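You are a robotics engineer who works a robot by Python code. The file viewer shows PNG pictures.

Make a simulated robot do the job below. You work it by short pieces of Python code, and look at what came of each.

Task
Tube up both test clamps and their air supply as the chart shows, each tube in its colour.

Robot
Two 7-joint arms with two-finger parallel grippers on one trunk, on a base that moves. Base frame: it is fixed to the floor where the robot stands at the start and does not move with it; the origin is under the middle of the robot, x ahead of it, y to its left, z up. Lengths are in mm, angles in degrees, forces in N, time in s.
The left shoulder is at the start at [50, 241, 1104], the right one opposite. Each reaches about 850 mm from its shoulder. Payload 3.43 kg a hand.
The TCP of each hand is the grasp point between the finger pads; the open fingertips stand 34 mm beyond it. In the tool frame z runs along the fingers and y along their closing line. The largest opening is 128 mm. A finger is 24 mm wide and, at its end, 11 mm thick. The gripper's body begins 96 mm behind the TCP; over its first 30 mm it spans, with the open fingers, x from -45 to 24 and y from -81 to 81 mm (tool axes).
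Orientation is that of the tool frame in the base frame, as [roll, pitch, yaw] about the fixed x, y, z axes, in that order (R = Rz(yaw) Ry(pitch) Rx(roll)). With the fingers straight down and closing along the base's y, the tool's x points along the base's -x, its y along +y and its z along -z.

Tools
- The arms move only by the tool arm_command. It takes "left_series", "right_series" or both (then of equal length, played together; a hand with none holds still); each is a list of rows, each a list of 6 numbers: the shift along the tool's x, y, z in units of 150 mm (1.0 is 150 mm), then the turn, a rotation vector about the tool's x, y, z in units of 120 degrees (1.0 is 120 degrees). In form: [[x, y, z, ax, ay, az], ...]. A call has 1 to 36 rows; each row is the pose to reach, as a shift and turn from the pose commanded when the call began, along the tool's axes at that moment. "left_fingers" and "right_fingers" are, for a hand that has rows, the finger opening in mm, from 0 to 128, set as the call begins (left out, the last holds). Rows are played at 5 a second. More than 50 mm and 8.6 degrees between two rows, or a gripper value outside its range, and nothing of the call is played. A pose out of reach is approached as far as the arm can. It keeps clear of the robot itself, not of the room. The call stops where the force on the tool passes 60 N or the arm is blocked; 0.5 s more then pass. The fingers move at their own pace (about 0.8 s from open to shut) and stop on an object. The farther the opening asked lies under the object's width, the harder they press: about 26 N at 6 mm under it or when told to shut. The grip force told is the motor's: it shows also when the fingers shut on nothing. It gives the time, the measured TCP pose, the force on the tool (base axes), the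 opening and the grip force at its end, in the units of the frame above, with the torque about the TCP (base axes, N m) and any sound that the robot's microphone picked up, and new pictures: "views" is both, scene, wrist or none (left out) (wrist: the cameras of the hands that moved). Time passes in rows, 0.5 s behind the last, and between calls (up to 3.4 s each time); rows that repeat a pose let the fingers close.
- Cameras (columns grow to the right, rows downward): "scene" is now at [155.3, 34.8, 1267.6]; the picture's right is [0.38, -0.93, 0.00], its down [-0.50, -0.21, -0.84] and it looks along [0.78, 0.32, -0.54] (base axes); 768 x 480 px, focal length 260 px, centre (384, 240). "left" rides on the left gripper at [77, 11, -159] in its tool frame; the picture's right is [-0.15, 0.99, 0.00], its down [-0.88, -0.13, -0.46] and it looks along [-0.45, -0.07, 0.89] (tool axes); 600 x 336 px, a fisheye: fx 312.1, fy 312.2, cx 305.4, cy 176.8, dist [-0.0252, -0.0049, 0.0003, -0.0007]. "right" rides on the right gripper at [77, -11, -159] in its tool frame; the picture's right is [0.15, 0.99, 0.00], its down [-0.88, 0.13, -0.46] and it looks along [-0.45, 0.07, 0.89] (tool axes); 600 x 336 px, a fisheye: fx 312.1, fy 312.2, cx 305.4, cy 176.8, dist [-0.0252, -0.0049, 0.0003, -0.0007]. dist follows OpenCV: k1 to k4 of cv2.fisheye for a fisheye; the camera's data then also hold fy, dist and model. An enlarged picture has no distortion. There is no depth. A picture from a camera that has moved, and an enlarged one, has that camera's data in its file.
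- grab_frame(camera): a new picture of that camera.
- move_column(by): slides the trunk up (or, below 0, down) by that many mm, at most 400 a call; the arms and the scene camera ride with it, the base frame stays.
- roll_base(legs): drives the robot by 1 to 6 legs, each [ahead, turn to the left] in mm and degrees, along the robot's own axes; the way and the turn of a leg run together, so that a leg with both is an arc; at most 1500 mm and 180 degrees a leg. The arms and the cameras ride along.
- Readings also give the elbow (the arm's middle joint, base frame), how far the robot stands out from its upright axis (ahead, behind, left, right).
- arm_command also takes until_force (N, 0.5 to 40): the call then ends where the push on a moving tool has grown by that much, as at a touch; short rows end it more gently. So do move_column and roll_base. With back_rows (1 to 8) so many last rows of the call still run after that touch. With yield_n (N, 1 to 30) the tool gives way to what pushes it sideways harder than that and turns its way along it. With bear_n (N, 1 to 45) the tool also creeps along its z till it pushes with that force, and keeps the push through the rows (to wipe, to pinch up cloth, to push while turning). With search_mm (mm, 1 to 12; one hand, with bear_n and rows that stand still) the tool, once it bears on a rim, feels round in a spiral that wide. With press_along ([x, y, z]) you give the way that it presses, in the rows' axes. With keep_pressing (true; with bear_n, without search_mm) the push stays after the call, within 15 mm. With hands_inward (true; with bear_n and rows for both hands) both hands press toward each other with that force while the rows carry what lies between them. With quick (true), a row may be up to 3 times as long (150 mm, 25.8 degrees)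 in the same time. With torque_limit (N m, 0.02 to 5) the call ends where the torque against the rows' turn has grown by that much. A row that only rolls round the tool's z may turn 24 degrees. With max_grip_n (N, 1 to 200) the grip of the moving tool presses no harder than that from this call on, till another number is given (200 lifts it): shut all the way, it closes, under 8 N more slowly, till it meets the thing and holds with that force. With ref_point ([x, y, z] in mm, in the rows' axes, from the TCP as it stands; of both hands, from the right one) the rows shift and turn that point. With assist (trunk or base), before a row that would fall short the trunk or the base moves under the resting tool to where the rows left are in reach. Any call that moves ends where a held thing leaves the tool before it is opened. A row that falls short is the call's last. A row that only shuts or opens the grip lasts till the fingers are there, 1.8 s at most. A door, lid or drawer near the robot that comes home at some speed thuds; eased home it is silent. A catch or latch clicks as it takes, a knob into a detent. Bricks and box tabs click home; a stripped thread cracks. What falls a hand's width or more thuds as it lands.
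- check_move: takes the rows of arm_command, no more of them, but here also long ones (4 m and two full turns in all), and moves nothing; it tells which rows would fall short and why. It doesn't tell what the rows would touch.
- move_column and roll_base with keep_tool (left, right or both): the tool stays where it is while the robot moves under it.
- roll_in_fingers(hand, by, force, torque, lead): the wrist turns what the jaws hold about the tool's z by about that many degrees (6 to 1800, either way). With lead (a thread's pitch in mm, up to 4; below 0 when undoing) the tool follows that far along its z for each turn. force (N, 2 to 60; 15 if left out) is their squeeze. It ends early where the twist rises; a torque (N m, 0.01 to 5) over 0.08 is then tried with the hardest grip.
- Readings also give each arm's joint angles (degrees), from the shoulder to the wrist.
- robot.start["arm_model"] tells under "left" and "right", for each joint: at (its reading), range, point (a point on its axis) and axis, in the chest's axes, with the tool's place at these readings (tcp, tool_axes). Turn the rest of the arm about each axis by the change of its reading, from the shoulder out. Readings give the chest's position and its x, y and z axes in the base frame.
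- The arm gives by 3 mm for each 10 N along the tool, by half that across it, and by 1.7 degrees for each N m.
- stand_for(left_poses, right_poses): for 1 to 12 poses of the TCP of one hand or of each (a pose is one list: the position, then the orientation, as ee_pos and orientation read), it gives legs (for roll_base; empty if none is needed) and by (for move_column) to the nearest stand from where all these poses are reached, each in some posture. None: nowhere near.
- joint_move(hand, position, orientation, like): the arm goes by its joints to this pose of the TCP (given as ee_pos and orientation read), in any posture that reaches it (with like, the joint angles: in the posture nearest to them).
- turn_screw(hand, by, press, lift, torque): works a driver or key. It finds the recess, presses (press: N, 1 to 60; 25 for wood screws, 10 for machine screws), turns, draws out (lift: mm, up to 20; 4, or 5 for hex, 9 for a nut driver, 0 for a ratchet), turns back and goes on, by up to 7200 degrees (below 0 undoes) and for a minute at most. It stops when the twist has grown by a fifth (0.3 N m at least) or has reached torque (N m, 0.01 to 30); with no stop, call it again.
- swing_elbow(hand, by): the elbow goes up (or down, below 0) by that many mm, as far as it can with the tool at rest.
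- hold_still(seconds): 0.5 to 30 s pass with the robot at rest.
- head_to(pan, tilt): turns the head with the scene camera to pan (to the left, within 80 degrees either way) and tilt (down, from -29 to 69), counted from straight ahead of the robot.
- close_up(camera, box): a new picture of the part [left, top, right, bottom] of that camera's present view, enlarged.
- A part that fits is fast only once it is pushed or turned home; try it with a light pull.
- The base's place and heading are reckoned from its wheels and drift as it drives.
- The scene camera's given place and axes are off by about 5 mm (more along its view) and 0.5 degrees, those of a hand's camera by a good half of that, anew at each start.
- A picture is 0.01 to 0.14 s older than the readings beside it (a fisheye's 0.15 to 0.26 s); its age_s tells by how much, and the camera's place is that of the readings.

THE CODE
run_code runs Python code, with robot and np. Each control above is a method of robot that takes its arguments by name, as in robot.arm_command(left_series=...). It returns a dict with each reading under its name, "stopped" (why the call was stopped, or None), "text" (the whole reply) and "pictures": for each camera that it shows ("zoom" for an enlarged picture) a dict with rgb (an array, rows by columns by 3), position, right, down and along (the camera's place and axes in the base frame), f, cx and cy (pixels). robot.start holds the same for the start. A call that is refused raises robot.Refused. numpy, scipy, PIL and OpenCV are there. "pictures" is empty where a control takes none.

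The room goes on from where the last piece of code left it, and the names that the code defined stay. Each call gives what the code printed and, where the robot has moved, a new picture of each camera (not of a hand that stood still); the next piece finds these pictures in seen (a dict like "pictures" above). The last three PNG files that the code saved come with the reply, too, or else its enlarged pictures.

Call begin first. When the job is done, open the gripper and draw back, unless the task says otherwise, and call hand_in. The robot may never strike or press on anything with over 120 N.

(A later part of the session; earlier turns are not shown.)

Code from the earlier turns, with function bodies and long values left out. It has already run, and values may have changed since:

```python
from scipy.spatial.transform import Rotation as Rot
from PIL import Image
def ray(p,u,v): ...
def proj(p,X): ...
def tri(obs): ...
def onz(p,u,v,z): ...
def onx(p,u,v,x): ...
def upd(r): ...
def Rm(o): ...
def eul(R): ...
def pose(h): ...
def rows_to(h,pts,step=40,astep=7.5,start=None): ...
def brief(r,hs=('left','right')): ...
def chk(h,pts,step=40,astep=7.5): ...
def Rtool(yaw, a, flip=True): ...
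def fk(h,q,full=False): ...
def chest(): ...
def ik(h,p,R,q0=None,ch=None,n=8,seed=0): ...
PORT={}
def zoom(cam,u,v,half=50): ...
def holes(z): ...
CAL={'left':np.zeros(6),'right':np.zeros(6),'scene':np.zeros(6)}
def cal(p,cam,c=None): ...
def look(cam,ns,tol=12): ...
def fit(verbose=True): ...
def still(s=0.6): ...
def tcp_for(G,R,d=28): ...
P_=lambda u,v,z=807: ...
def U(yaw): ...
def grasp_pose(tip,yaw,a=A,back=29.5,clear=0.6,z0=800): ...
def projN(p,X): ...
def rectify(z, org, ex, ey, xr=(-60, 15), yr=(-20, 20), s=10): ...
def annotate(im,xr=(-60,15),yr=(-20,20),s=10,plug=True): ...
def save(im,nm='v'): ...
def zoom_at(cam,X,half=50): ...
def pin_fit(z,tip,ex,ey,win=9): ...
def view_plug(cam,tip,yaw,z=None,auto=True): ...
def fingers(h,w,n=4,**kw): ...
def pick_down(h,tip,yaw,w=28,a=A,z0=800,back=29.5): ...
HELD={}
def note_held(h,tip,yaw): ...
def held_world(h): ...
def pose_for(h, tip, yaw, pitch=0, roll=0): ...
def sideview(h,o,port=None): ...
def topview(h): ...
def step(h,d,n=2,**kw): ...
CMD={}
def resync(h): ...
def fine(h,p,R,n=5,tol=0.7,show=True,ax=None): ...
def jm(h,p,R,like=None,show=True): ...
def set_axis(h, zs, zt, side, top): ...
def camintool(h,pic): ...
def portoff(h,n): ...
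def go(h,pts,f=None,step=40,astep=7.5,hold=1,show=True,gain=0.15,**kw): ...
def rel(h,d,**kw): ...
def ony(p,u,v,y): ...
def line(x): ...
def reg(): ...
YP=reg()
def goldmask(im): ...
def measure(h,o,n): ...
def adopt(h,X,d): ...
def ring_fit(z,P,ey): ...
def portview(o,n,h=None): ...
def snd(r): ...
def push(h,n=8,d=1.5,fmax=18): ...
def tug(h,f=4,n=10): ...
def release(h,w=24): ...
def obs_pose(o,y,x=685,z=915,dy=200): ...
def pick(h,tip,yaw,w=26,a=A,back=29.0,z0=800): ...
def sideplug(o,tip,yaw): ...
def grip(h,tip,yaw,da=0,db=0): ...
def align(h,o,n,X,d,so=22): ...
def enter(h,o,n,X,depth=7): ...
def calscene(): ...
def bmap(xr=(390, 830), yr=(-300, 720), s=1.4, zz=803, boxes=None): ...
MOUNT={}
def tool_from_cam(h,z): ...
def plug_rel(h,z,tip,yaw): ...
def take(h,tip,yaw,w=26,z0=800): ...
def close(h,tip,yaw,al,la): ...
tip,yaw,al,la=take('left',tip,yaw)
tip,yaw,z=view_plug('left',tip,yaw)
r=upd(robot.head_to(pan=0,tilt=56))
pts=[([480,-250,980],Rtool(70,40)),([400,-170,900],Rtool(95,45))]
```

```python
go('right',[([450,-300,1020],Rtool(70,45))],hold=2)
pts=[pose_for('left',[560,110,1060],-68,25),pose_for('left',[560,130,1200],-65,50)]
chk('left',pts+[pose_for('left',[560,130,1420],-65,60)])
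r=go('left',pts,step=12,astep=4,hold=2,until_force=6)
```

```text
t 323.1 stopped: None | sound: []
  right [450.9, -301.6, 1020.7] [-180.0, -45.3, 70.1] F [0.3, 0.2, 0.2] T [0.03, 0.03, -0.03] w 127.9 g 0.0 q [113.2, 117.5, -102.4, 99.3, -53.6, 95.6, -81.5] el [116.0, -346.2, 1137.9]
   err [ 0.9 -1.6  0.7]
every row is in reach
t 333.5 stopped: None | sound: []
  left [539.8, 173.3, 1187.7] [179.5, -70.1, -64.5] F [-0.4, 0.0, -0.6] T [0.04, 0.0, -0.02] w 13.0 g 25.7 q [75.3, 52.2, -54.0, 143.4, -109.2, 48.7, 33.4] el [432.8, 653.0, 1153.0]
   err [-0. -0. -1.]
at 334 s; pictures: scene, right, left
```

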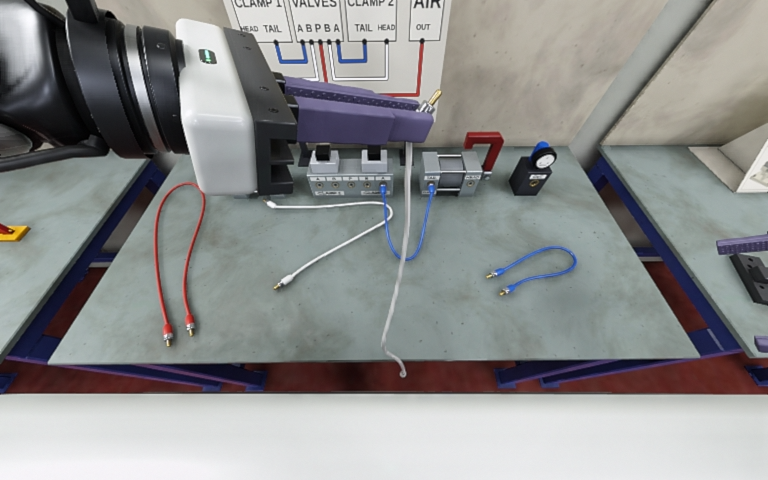

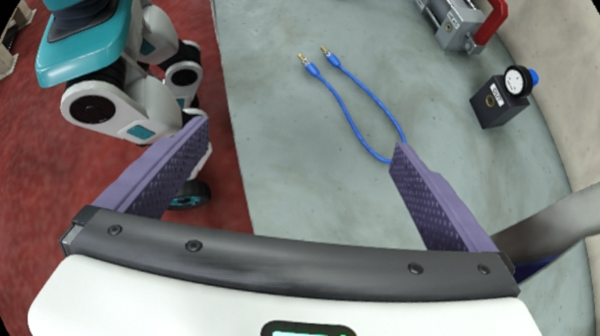

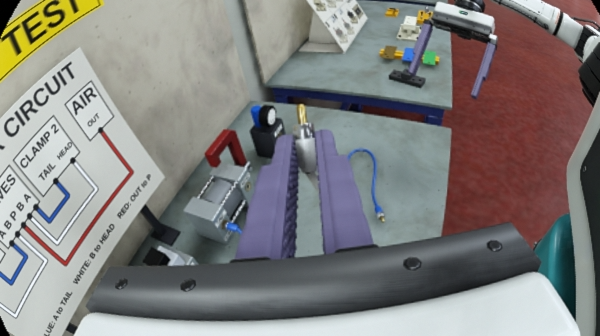

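```python
pts=[pose_for('left',[585,110,1330],-65,58)]
r=go('left',pts,step=12,astep=4,hold=2,until_force=5);print(snd(r))
zz=robot.close_up(camera='scene',box=[300,260,500,400])
```

```text
t 339.3 stopped: None | sound: []
  left [567.4, 154.2, 1313.5] [178.8, -78.1, -64.0] F [-0.6, -0.6, 0.2] T [0.02, 0.0, -0.03] w 12.9 g 26.5 q [89.3, 43.1, -48.9, 129.5, -99.5, 50.8, 32.8] el [467.9, 618.4, 1201.2]
   err [1.7 2.8 1.4]
[]
at 339 s; pictures: scene, left, 526_zoom.png
```

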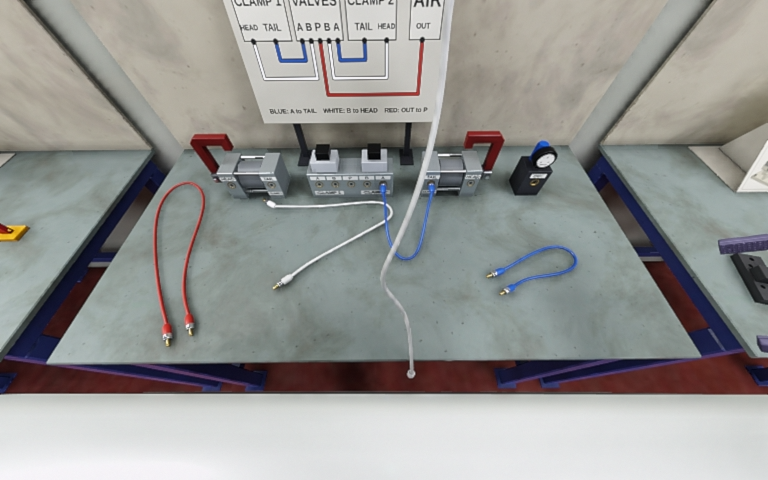

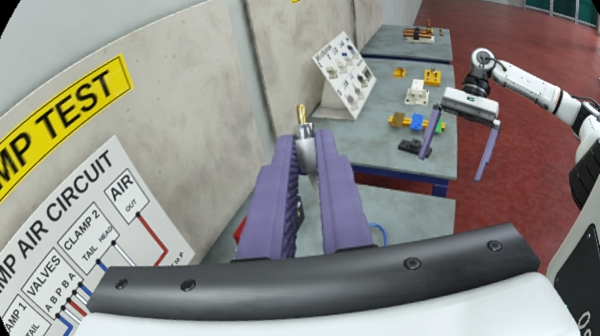

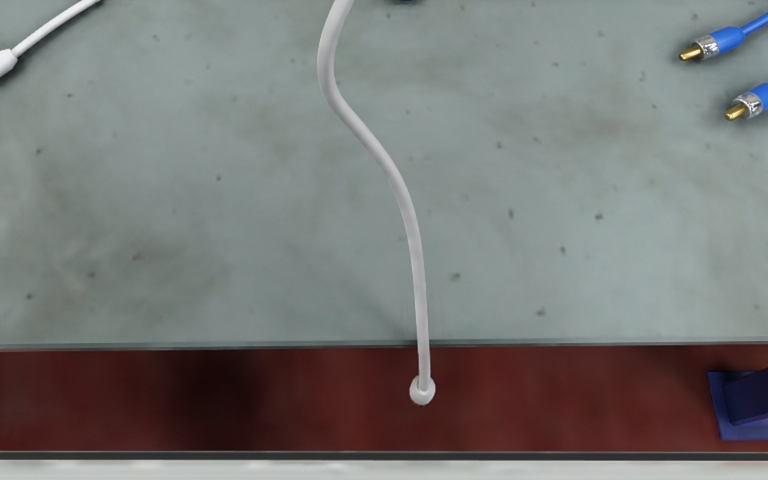

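```python
zs_=cal(zz['pictures']['zoom'],'scene')
go('right',[([450,-260,1000],Rtool(90,62))],hold=3)
z=cal(zoom('right',300,90,90),'right');Image.fromarray(z['rgb']).save('w3.png')
```

```text
t 341.0 stopped: None | sound: []
  right [451.4, -259.7, 999.9] [-179.7, -62.1, 89.6] F [0.7, -0.3, 0.1] T [0.02, 0.02, -0.01] w 127.9 g 0.0 q [114.1, 106.4, -120.7, 88.4, -36.8, 100.1, -104.2] el [172.8, -365.7, 1154.0]
   err [ 1.4  0.3 -0.1]
at 341 s; pictures: scene, right, w3.png
```

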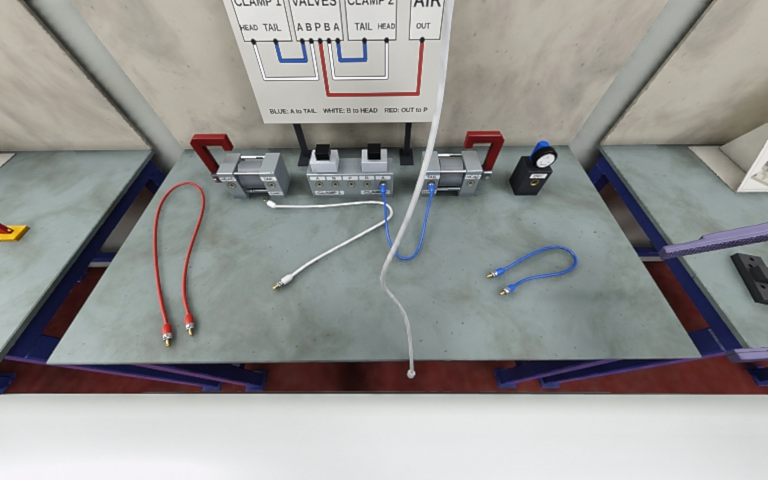

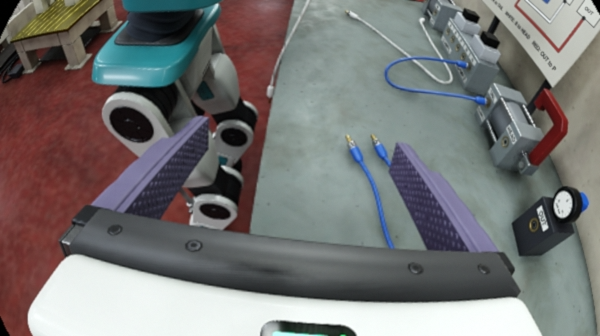

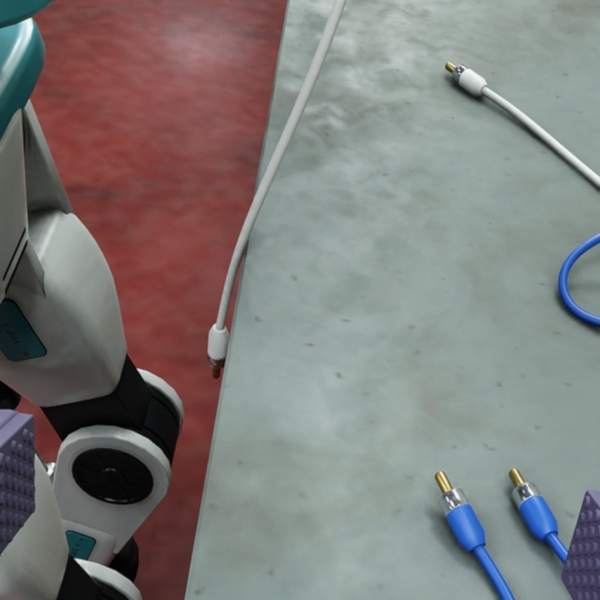

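```python
print(tri([(z,218,328),(zs_,423,388)]))
pts=[pose_for('left',[540,90,1400],-68,62),pose_for('left',[530,80,1470],-70,66)]
chk('left',pts)
r=go('left',pts,step=6,astep=4,hold=2,until_force=4);print(snd(r));still(3)
z=cal(zoom('right',320,90,90),'right');Image.fromarray(z['rgb']).save('w3.png')
```

```text
(array([391.4, 127.4, 737.6]), [0.1, 0.1])
left hand would fall short: row 5 (row 5: the arm would meet the robot's body; short by 23.0 mm and 2.0 degrees; the last pose is in reach with the trunk moved by -100.0 mm; with assist the robot looks for a place from which the rows are in reach)
t 346.8 stopped: None | sound: []
  left [520.0, 124.9, 1429.4] [179.3, -85.1, -68.5] F [0.3, -0.4, -0.2] T [0.0, 0.0, -0.05] w 12.9 g 25.6 q [102.4, 32.6, -43.4, 120.6, -95.8, 54.4, 38.1] el [492.4, 571.9, 1262.7]
   err [  4.6   4.7 -16.5]
[]
at 350 s; pictures: scene, left, w3.png
```

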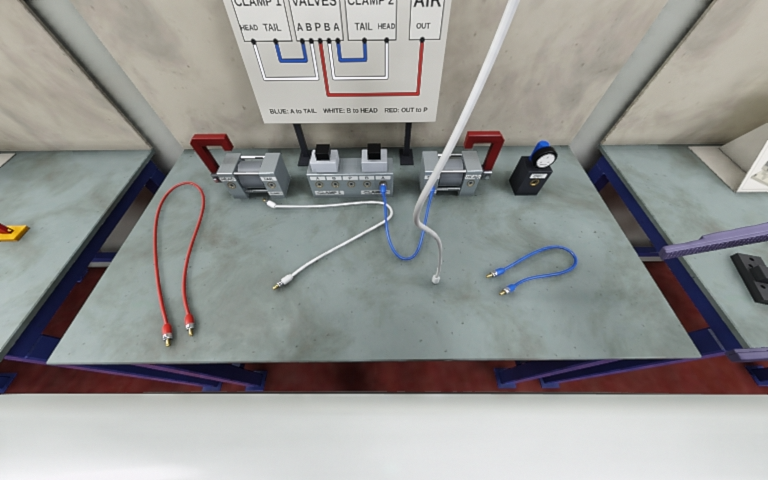

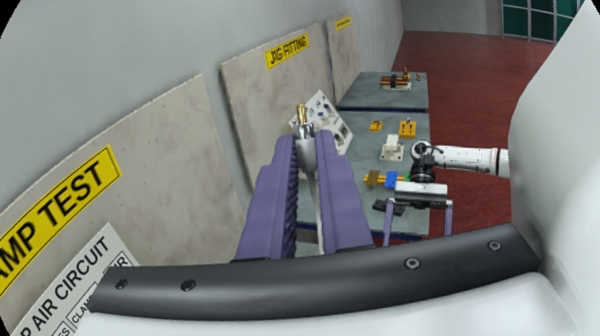

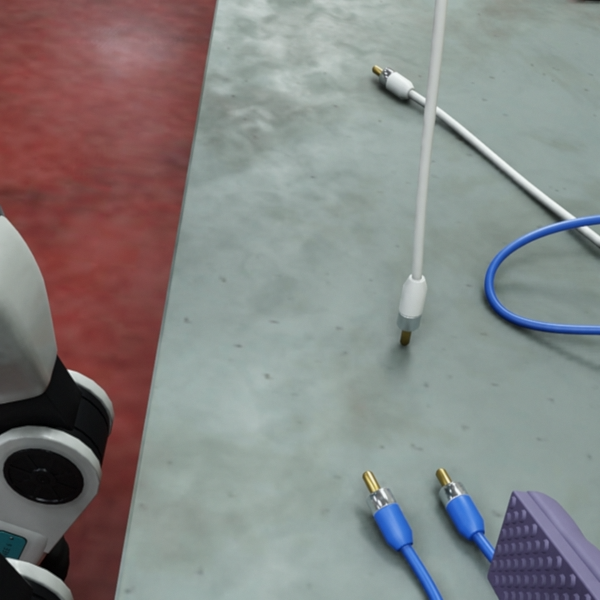

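```python
resync('left');print(held_world('left'))
sc=cal(seen['scene'],'scene');print(tri([(z,414,297),(sc,437,279)]),tri([(z,405,345),(sc,435,284)]))
pts=[(CMD['left'][0]+[60,-30,5],None)]
chk('left',pts);r=go('left',pts,step=5,hold=2);still(3)
zs_=cal(robot.close_up(camera='scene',box=[380,200,540,300])['pictures']['zoom'],'scene')
z=cal(zoom('right',350,100,90),'right');Image.fromarray(z['rgb']).save('w3.png');Image.fromarray(zs_['rgb']).save('w4.png')
```

```text
(array([ 535.5,   84.5, 1452.6]), array([ 0.1, -0.4,  0.9]), array([-0.9, -0.4,  0. ]))
(array([552.3,  74.1, 831.5]), [0.6, 0.6]) (array([556.2,  72.5, 797.9]), [0.5, 0.5])
every row is in reach
t 353.3 stopped: None | sound: []
  left [578.6, 94.0, 1434.9] [179.3, -85.1, -68.6] F [0.2, -0.1, -0.8] T [0.02, 0.0, -0.01] w 12.9 g 26.4 q [100.9, 26.0, -47.4, 109.0, -97.1, 51.5, 28.6] el [510.4, 541.9, 1258.0]
   err [-1.6 -0.9  0.7]
at 356 s; pictures: scene, left, w3.png, w4.png
```

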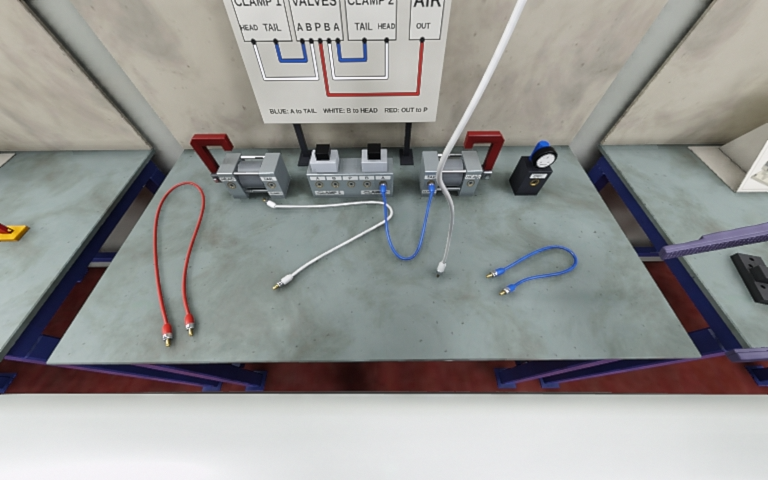

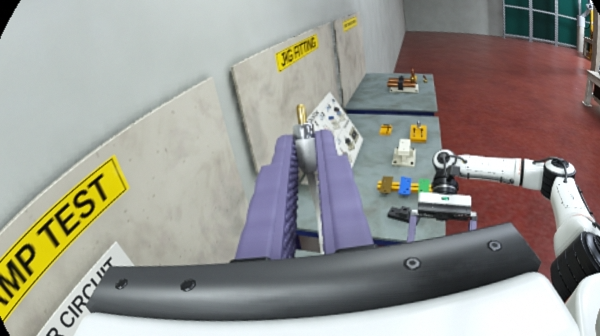

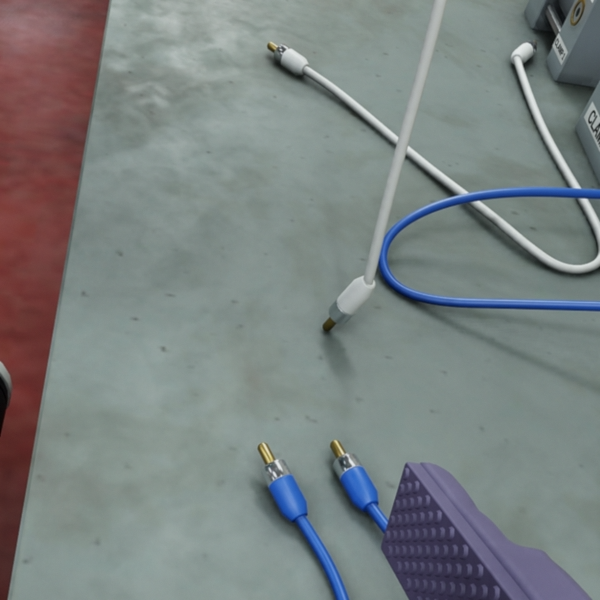

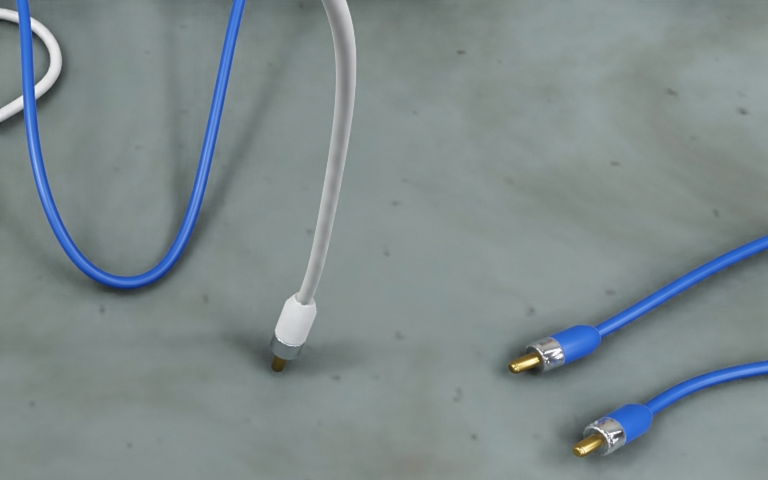

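```python
pts=[pose_for('left',[605,50,1480],-68,64),pose_for('left',[670,15,1480],-62,64)]
chk('left',pts);r=go('left',pts,step=5,hold=2);still(4)
zs_=cal(robot.close_up(camera='scene',box=[380,170,540,270])['pictures']['zoom'],'scene');Image.fromarray(zs_['rgb']).save('w4.png')
pts2=[pose_for('left',[660,20,1445],-62,64),pose_for('left',[590,55,1400],-68,62),pose_for('left',[560,110,1300],-70,58)]
chk('left',pts2)
```

```text
every row is in reach
t 361.0 stopped: None | sound: []
  left [648.1, 53.1, 1457.9] [177.8, -84.0, -60.2] F [0.1, -0.8, -0.5] T [0.0, -0.01, 0.01] w 12.9 g 25.8 q [106.2, 16.2, -52.9, 92.3, -103.2, 51.6, 27.2] el [517.3, 489.8, 1288.0]
   err [-1.4 -0.4  0.5]
every row is in reach
at 365 s; pictures: scene, left, w4.png
```

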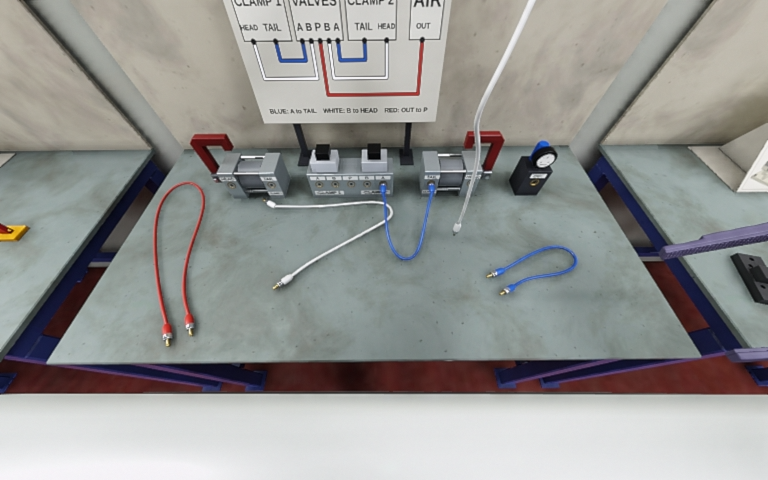

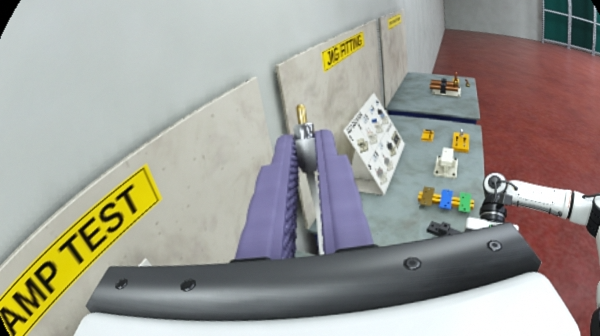

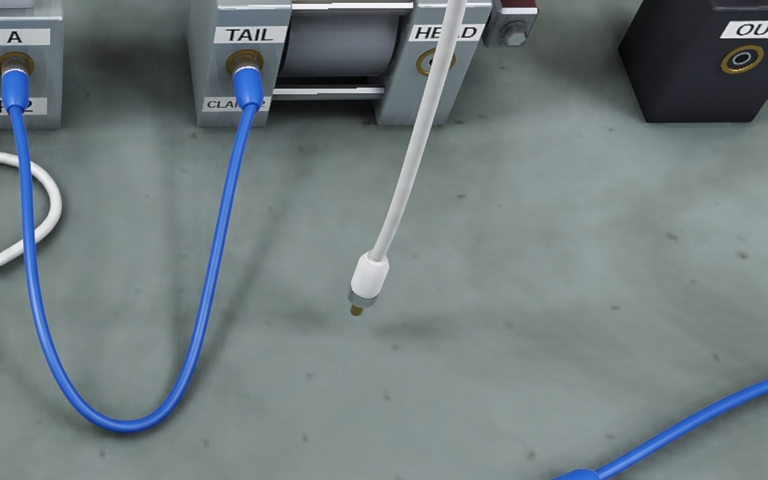

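```python
pts2=[pose_for('left',[690,0,1478],-62,64),pose_for('left',[685,0,1452],-62,64),pose_for('left',[600,20,1435],-68,62),pose_for('left',[545,50,1385],-72,60),pose_for('left',[540,100,1300],-72,58)]
rr=chk('left',pts2)
if 'every row' in rr['text']:
    r=go('left',pts2,step=9,hold=2);print(snd(r));still(1)
    zz=robot.close_up(camera='scene',box=[340,170,580,320])
```

```text
every row is in reach
Traceback (most recent call last):
  File "code72", line 5, in <module>
    r=go('left',pts2,step=9,hold=2);print(snd(r));still(1)
  File "code31", line 8, in go
    r=upd(robot.arm_command(**a,**kw))
          ~~~~~~~~~~~~~~~~~^^^^^^^^^^
Refused: the rows must be a list of 1 to 36 entries
at 365 s; pictures: scene
```

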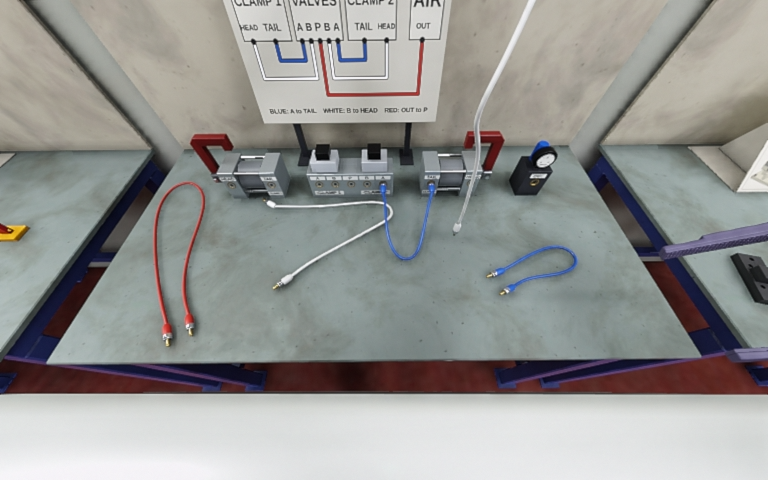

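```python
r=go('left',pts2[:4],step=9,hold=2);print(snd(r));still(1)
zz=robot.close_up(camera='scene',box=[340,170,580,320])
```

```text
t 370.7 stopped: None | sound: []
  left [529.2, 91.6, 1366.2] [-179.8, -79.9, -72.3] F [-0.4, 0.6, -0.9] T [0.04, 0.04, 0.0] w 12.9 g 26.3 q [97.9, 30.1, -49.9, 122.6, -99.1, 51.9, 35.9] el [507.4, 561.6, 1243.9]
   err [-1.9 -1.3  0.7]
[]
at 372 s; pictures: scene, left, 552_zoom.png
```

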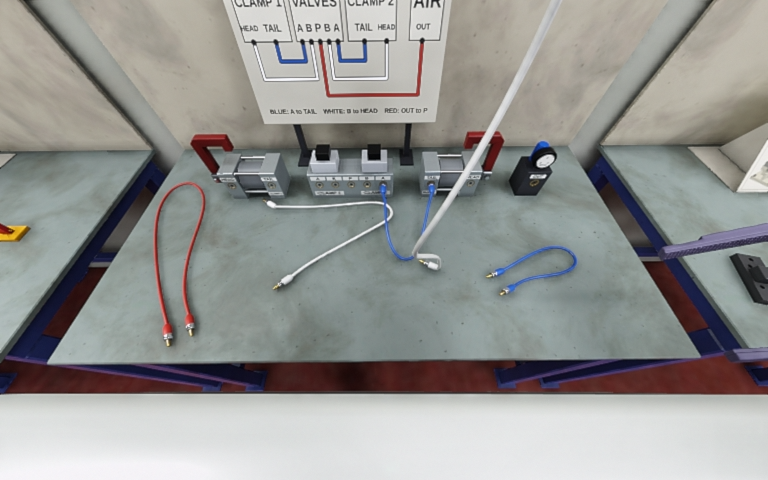

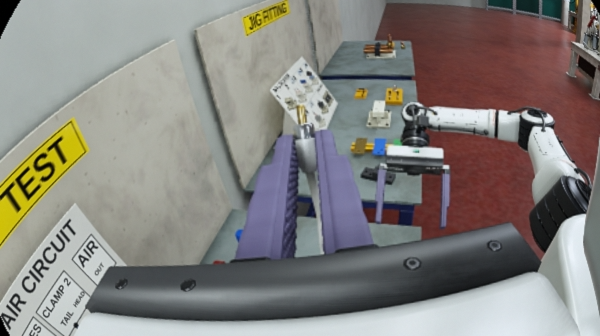

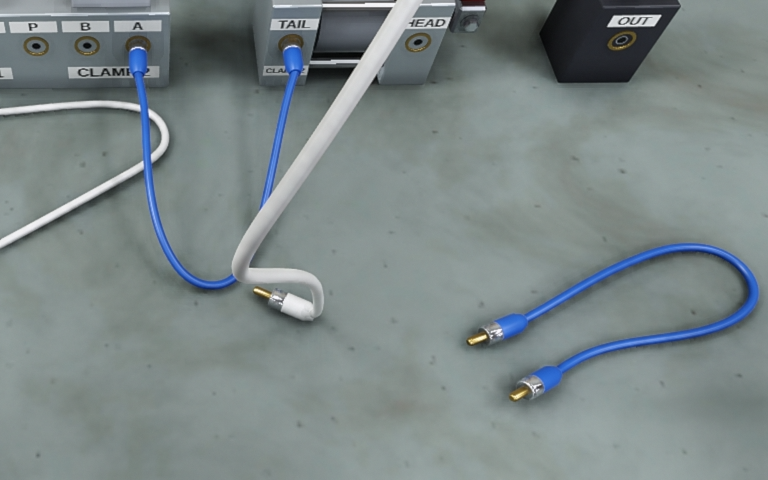

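```python
pts=[pose_for('left',[530,130,1300],-75,56),pose_for('left',[540,220,1200],-75,45)]
rr=chk('left',pts)
if 'every row' in rr['text']:
    r=go('left',pts,step=9,hold=2);print(snd(r));still(1)
    zz=robot.close_up(camera='scene',box=[300,190,540,340])
```

```text
every row is in reach
t 377.8 stopped: None | sound: []
  left [527.4, 266.6, 1193.1] [-179.5, -64.9, -75.6] F [-0.6, 0.2, 0.0] T [0.01, 0.04, 0.02] w 12.9 g 26.4 q [62.0, 69.8, -33.8, 136.1, -63.5, 53.0, -11.0] el [345.6, 705.1, 1153.3]
   err [-0.  -0.3  0.2]
[]
at 379 s; pictures: scene, left, 557_zoom.png
```

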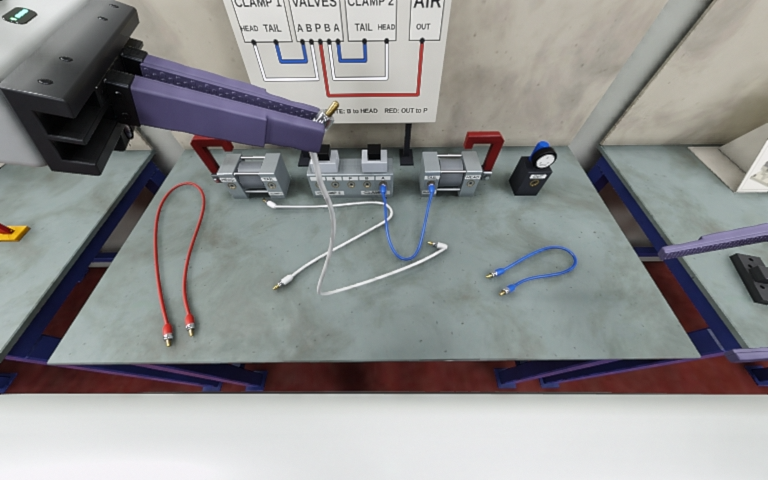

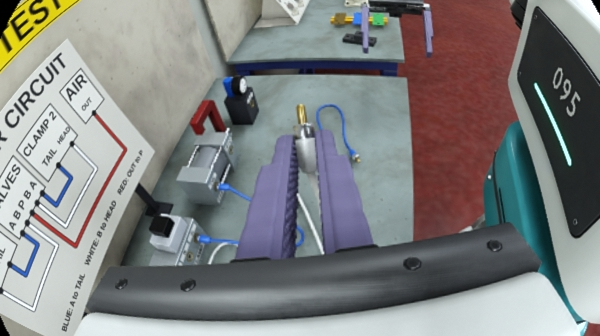

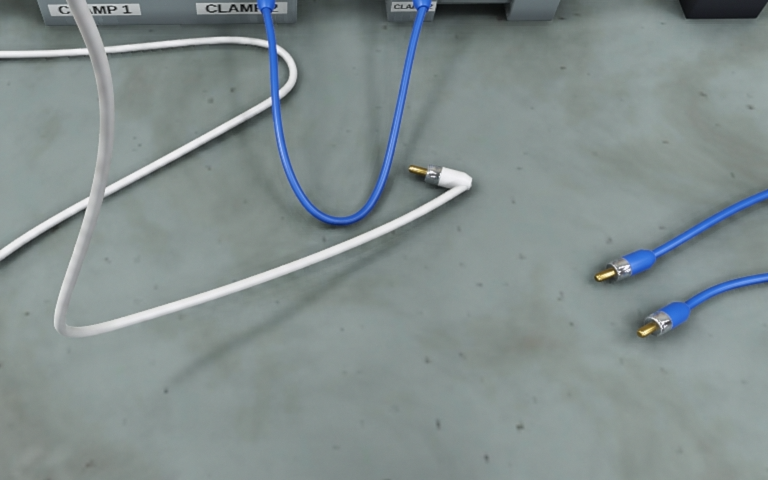

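```python
pts=[pose_for('left',[640,250,1090],-45,25),pose_for('left',[720,235,980],-15,10)]
rr=chk('left',pts)
if 'every row' in rr['text']:
    r=go('left',pts,step=10,astep=3,hold=2);print(snd(r));still(1)
    zz=robot.close_up(camera='scene',box=[280,190,540,360])
```

```text
every row is in reach
t 384.5 stopped: None | sound: []
  left [676.8, 245.6, 1005.5] [180.0, -30.2, -15.2] F [0.1, 0.1, 0.5] T [0.02, 0.03, -0.04] w 12.9 g 26.0 q [76.1, 30.9, -70.5, 115.6, -123.2, 92.7, 62.1] el [501.9, 559.5, 1129.7]
   err [-0.8 -0.8  3.5]
[]
at 386 s; pictures: scene, left, 562_zoom.png
```

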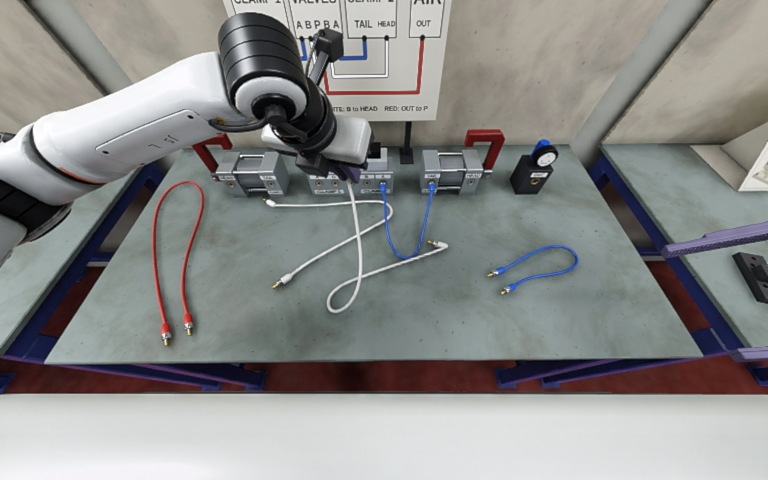

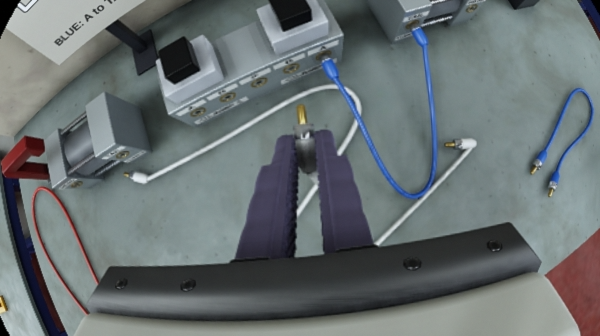

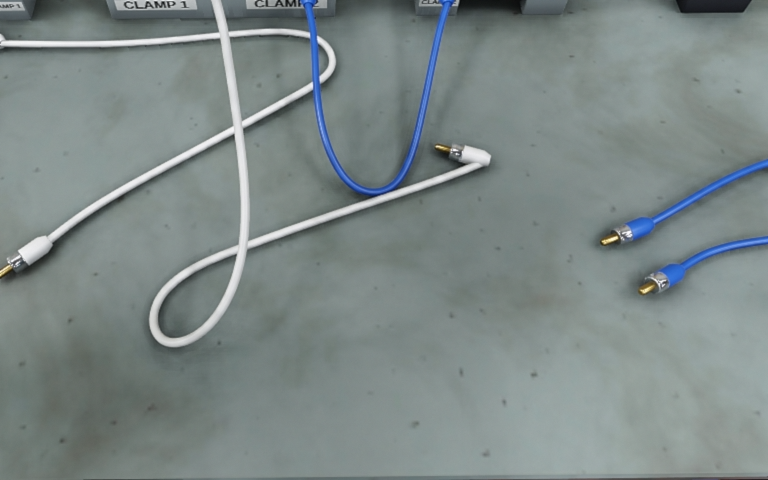

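```python
pts=[pose_for('left',[680,380,990],10,10),pose_for('left',[690,400,900],20,0)]
rr=chk('left',pts)
if 'every row' in rr['text']:
    r=go('left',pts,step=10,astep=3,hold=2);print(snd(r));still(1)
    zz=robot.close_up(camera='scene',box=[250,190,510,360])
```

```text
every row is in reach
t 390.6 stopped: None | sound: []
  left [652.9, 386.3, 928.0] [179.7, -20.1, 19.8] F [-0.3, -0.7, -1.2] T [0.04, 0.0, 0.02] w 13.0 g 25.6 q [65.6, 45.5, -68.6, 117.4, -123.8, 98.9, 83.9] el [444.8, 627.4, 1098.0]
   err [-0.1 -0.2 -1.3]
[]
at 392 s; pictures: scene, left, 567_zoom.png
```

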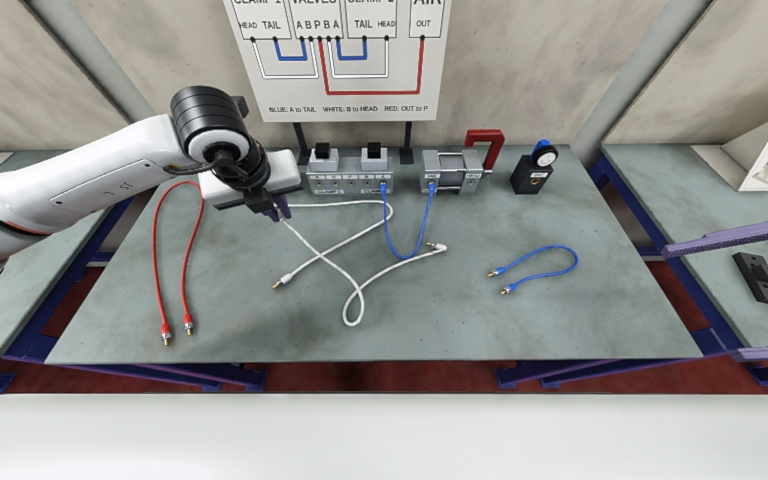

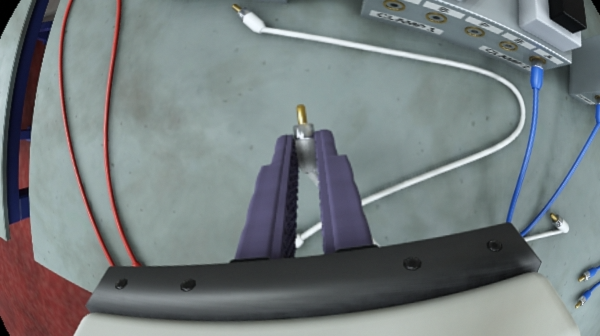

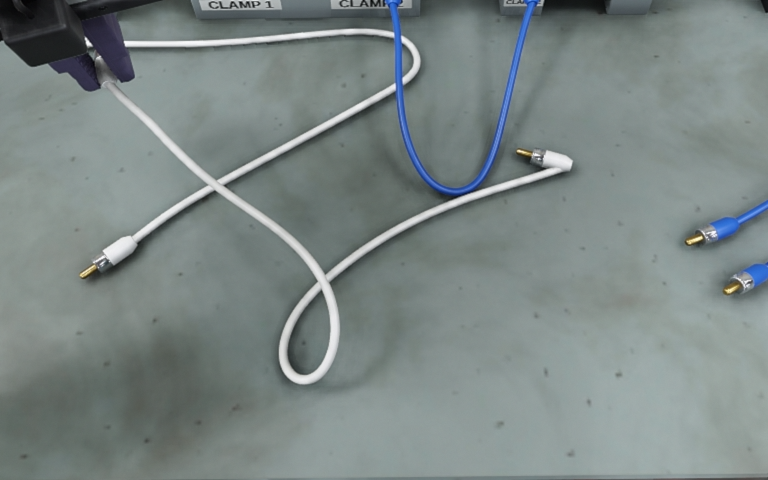

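```python
pts=[pose_for('left',[740,300,885],5,0),pose_for('left',PORT['B2']-30*U(YP)+[0,0,10],YP,0),pose_for('left',PORT['B2']-26*U(YP),YP,0)]
chk('left',pts);r=go('left',pts,step=9,astep=3,hold=3,gain=.4);print(snd(r))
pts=[([620,-140,1000],Rtool(72,58)),obs_pose('right',224,z=940,dy=230)]
chk('right',pts);go('right',pts,hold=3,f=110)
X,d=measure('left','right','B2')
```

```text
every row is in reach
t 397.1 stopped: None | sound: []
  left [738.8, 222.8, 878.0] [179.9, -19.8, 0.7] F [-0.2, -0.1, -0.3] T [0.01, 0.0, 0.02] w 12.9 g 25.7 q [69.2, 16.3, -76.9, 84.9, -128.7, 86.7, 66.0] el [517.2, 486.2, 1080.6]
   err [-0.  -0.4 -1.3]
[]
every row is in reach
t 400.0 stopped: None | sound: []
  right [686.5, -4.0, 937.8] [-179.9, -64.9, 67.7] F [0.1, 0.0, 0.5] T [-0.03, 0.0, 0.02] w 110.1 g 0.0 q [87.6, 65.5, -115.1, 99.1, -9.8, 29.4, -100.6] el [379.0, -335.6, 1176.5]
   err [ 1.5  2.  -2.2]
left ring [ 1.2  0.6  5.5 19.5] pin a,b,ang,w [-24.1  -0.4   0.    5.6]
right ring [ 1.5 -1.6 11.3 24. ] pin a,b,ang,w [-24.7   0.3  -1.4   6.8]
tip off (along,left,up) [-24.1  -0.4   0.5] pitch -1.5 yaw 0.1
at 400 s; pictures: scene, right, left, v43.png
```

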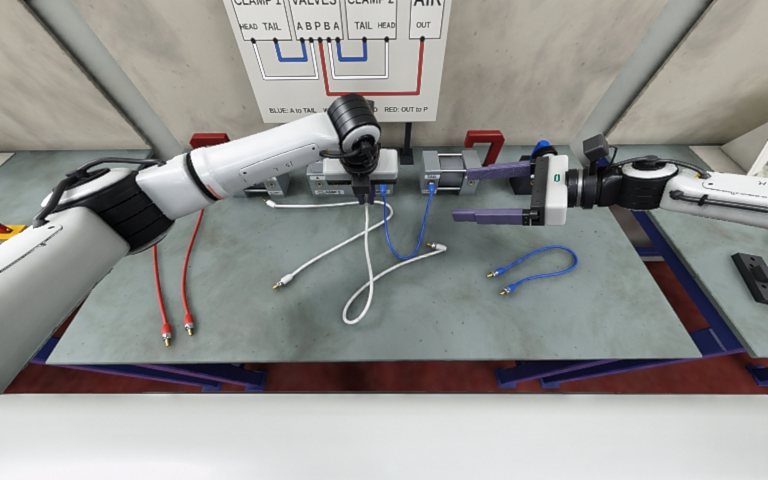

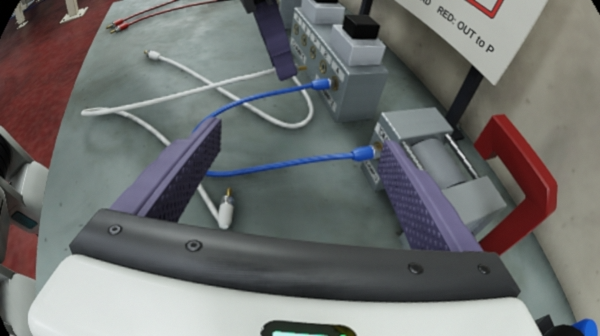

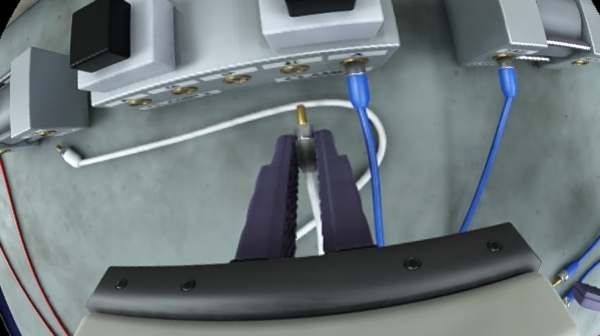

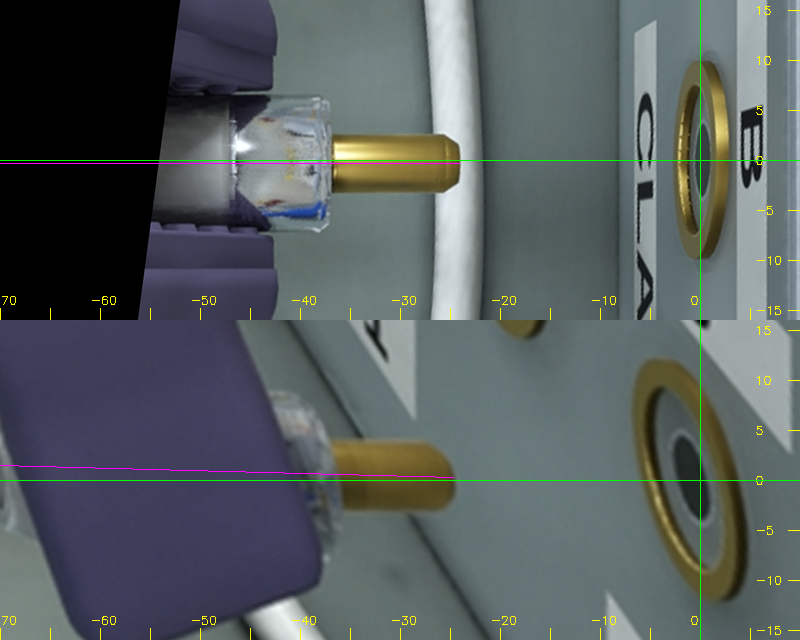

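```python
enter('left','right','B2',X)
```

```text
t 404.1 stopped: None | sound: []
  left [768.4, 222.0, 879.2] [-179.9, -19.5, 0.7] F [-5.8, -0.6, 0.5] T [0.02, 0.15, 0.02] w 12.9 g 25.7 q [70.3, 13.4, -76.5, 75.9, -127.7, 83.9, 60.7] el [520.5, 473.3, 1091.4]
   err [-1.6 -1.8  1. ]
[]
at 404 s; pictures: scene, left, v44.png
```

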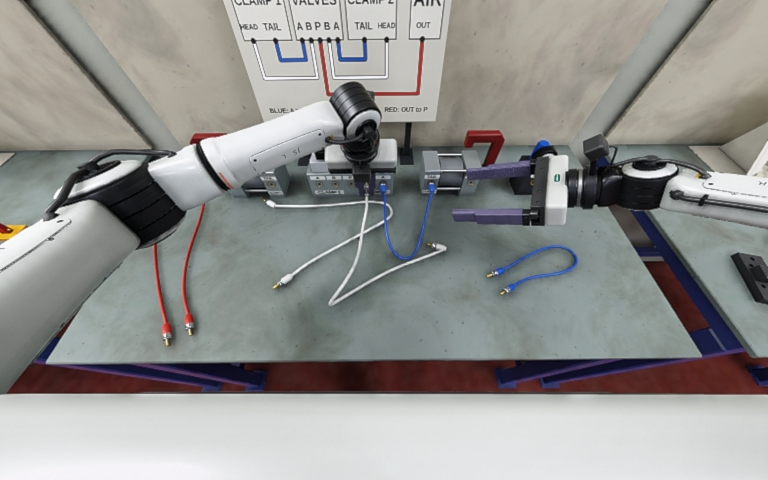

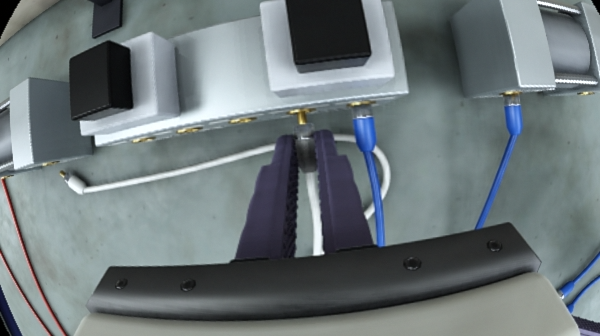

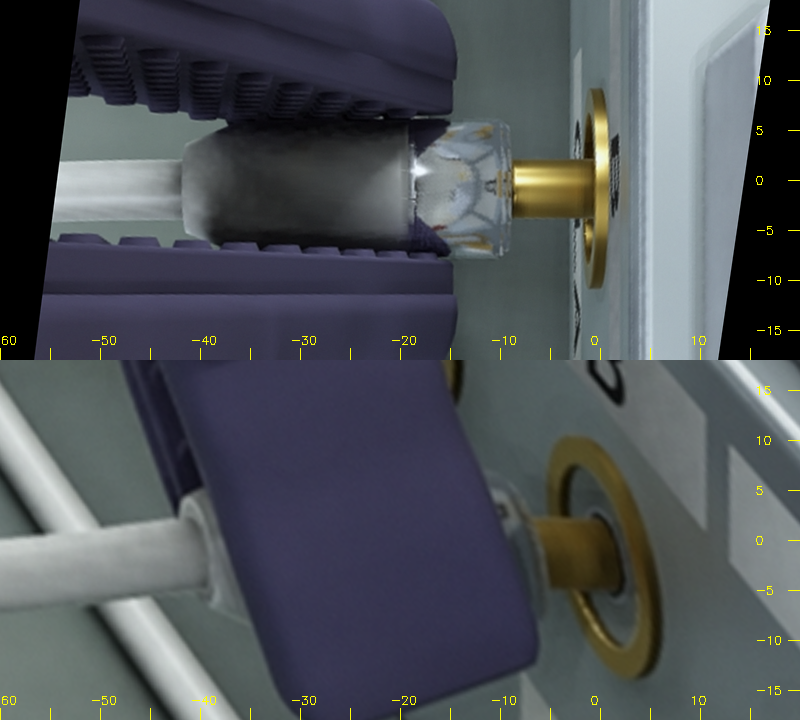

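```python
def push(h,n=14,d=1.5,fmax=20):
    snap=False
    for i in range(n):
        r=rel(h,d*U(YP),step=1,hold=2,show=False,until_force=15)
        F=np.array(r[h+'_ft_force']);s=snd(r);snap|=any('snap' in x for x in s);print(i,pose(h)[0],F,r[h+'_gripper_width'],s)
        if -F@U(YP)>fmax or r['stopped']:break
    return snap
def finish(h,o,n):
    if not push(h):
        print('NO SNAP');portview(o,n,h);return False
    x0=pose(h)[0][0];tug(h);print('moved in tug',pose(h)[0][0]-x0)
    release(h,w=22);portview(o,n,h);return True
finish('left','right','B2')
```

```text
0 [768.9 223.1 878.2] [-3.6  0.2  1.1] 12.9 []
1 [771.6 223.  880. ] [-4.5 -0.8  3.4] 12.9 []
2 [772.  222.3 880.5] [-7.9 -0.4  2.9] 12.9 []
3 [772.6 223.  878.6] [-10.3  -0.2   3.9] 12.9 []
4 [772.8 223.  878.7] [-10.1  -0.1   2.4] 12.9 []
5 [773.5 223.1 879.5] [-12.2   0.6   3.3] 12.9 []
6 [776.2 222.6 879.4] [-9.7 -0.8  1.6] 12.9 ['heard: snap']
7 [776.3 222.1 879.4] [-12.2   1.2   3.7] 12.9 []
8 [776.4 222.1 879.4] [-12.3   0.5   3.5] 12.9 []
9 [776.5 222.1 879.6] [-18.    1.2   3.1] 12.9 []
10 [776.6 222.  879.6] [-19.1   1.3   3.9] 12.9 []
11 [776.7 222.1 879.7] [-23.4   1.    4.7] 13.0 []
tug 4 [776.5 222.1 879.5] [-13.9, 0.9, 3.3] []
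tug 4 [776.2 222.1 879.1] [-8.4, 0.1, 3.3] []
tug 3.5 [776.  222.3 878.9] [1.2, -2.8, -1.3] []
tug 0.8 [776.4 223.5 879.1] [4.4, -2.1, -0.9] []
moved in tug -0.3000000000000682
reseat [-6.6, -1.5, 2.1] []
[-0.8, -1.6, 1.2]
t 423.5 stopped: None | sound: []
  left [776.3, 223.4, 878.4] [179.9, -20.1, 0.5] F [0.2, -0.1, 0.8] T [0.01, 0.0, -0.03] w 21.8 g 0.0 q [70.3, 13.2, -76.5, 74.5, -128.0, 82.5, 59.7] el [522.7, 468.0, 1089.0]
[]
t 425.9 stopped: None | sound: []
  left [727.0, 224.6, 958.4] [179.9, -20.2, 0.5] F [0.5, -0.8, -0.1] T [0.02, -0.03, -0.02] w 21.8 g 0.0 q [75.3, 17.7, -72.8, 91.1, -123.1, 95.0, 67.4] el [524.9, 492.9, 1120.3]
   err [-0.7  2.3 -0.5]
[]
at 426 s; pictures: scene, left, v45.png
```

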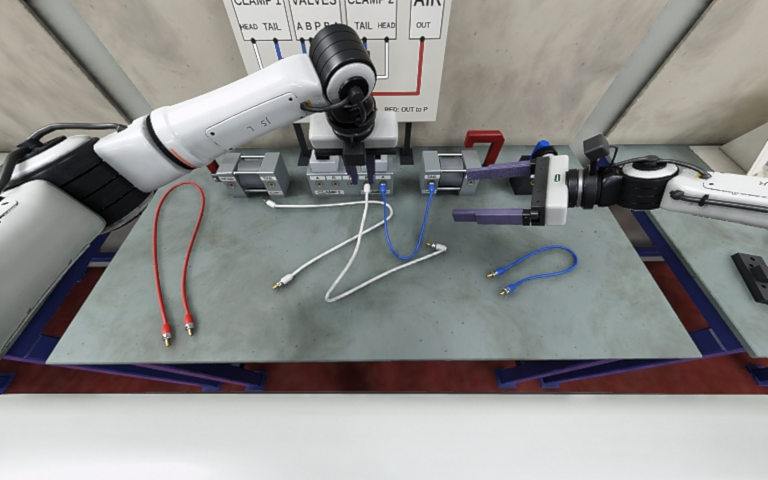

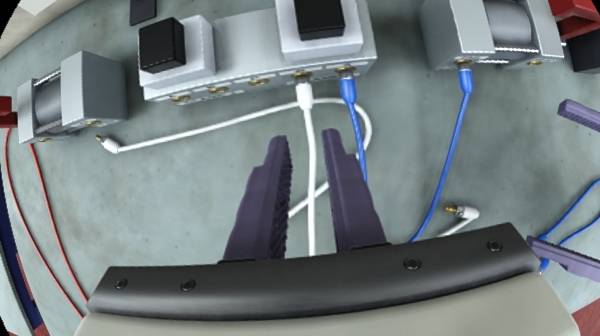

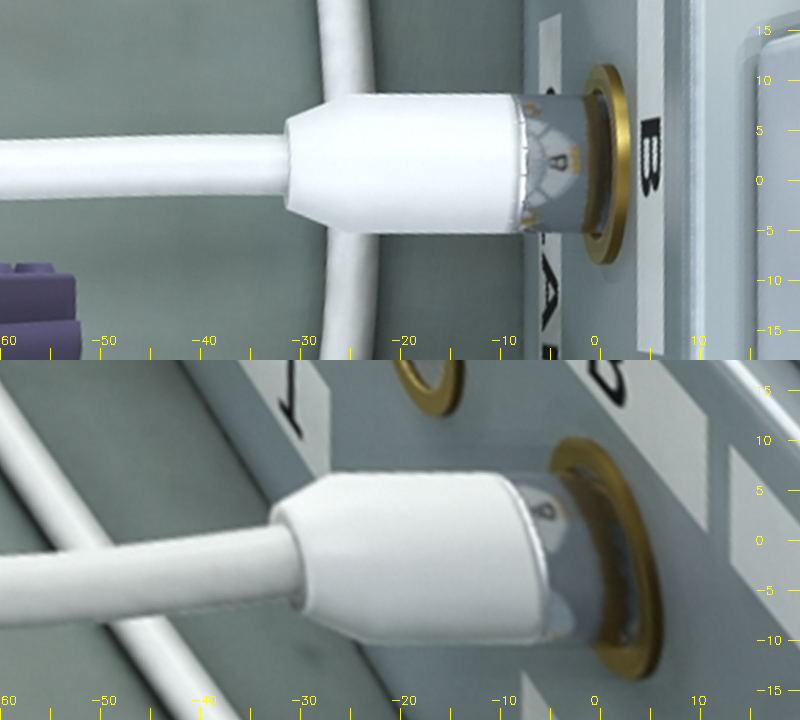

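```python
go('left',[([640,430,1000],Rtool(-30,35))],f=100)
pts=[([630,20,960],Rtool(40,30)),([610,70,900],Rtool(30,15))]
chk('right',pts);go('right',pts,f=90,hold=3)
z=zoom_at('right',np.array([630,90,805.]),110)
save(annotate(rectify(z,np.array([630,90,805.]),U(-90),U(0),(-90,80),(-70,60),s=5)[0],(-90,80),(-70,60),s=5,plug=False))
bmap(boxes=([130,130,450,370],[350,130,670,370]))
```

```text
t 427.8 stopped: None | sound: []
  left [639.8, 431.4, 1001.6] [180.0, -35.0, -29.8] F [0.2, -0.4, -0.2] T [0.01, -0.02, -0.03] w 100.1 g 0.0 q [63.4, 76.5, -59.6, 128.6, -105.0, 64.5, 23.0] el [317.5, 711.9, 1157.9]
   err [-0.2  1.4  1.6]
every row is in reach
t 430.6 stopped: None | sound: []
  right [610.9, 68.2, 898.4] [-180.0, -15.0, 30.3] F [0.4, -0.2, -0.2] T [0.0, 0.0, 0.01] w 89.7 g 0.1 q [109.6, 32.9, -124.3, 118.2, -99.6, 53.0, 56.4] el [489.6, -219.1, 1263.4]
   err [ 0.9 -1.8 -1.6]
at 431 s; pictures: scene, right, left, v46.png, m47.png
```

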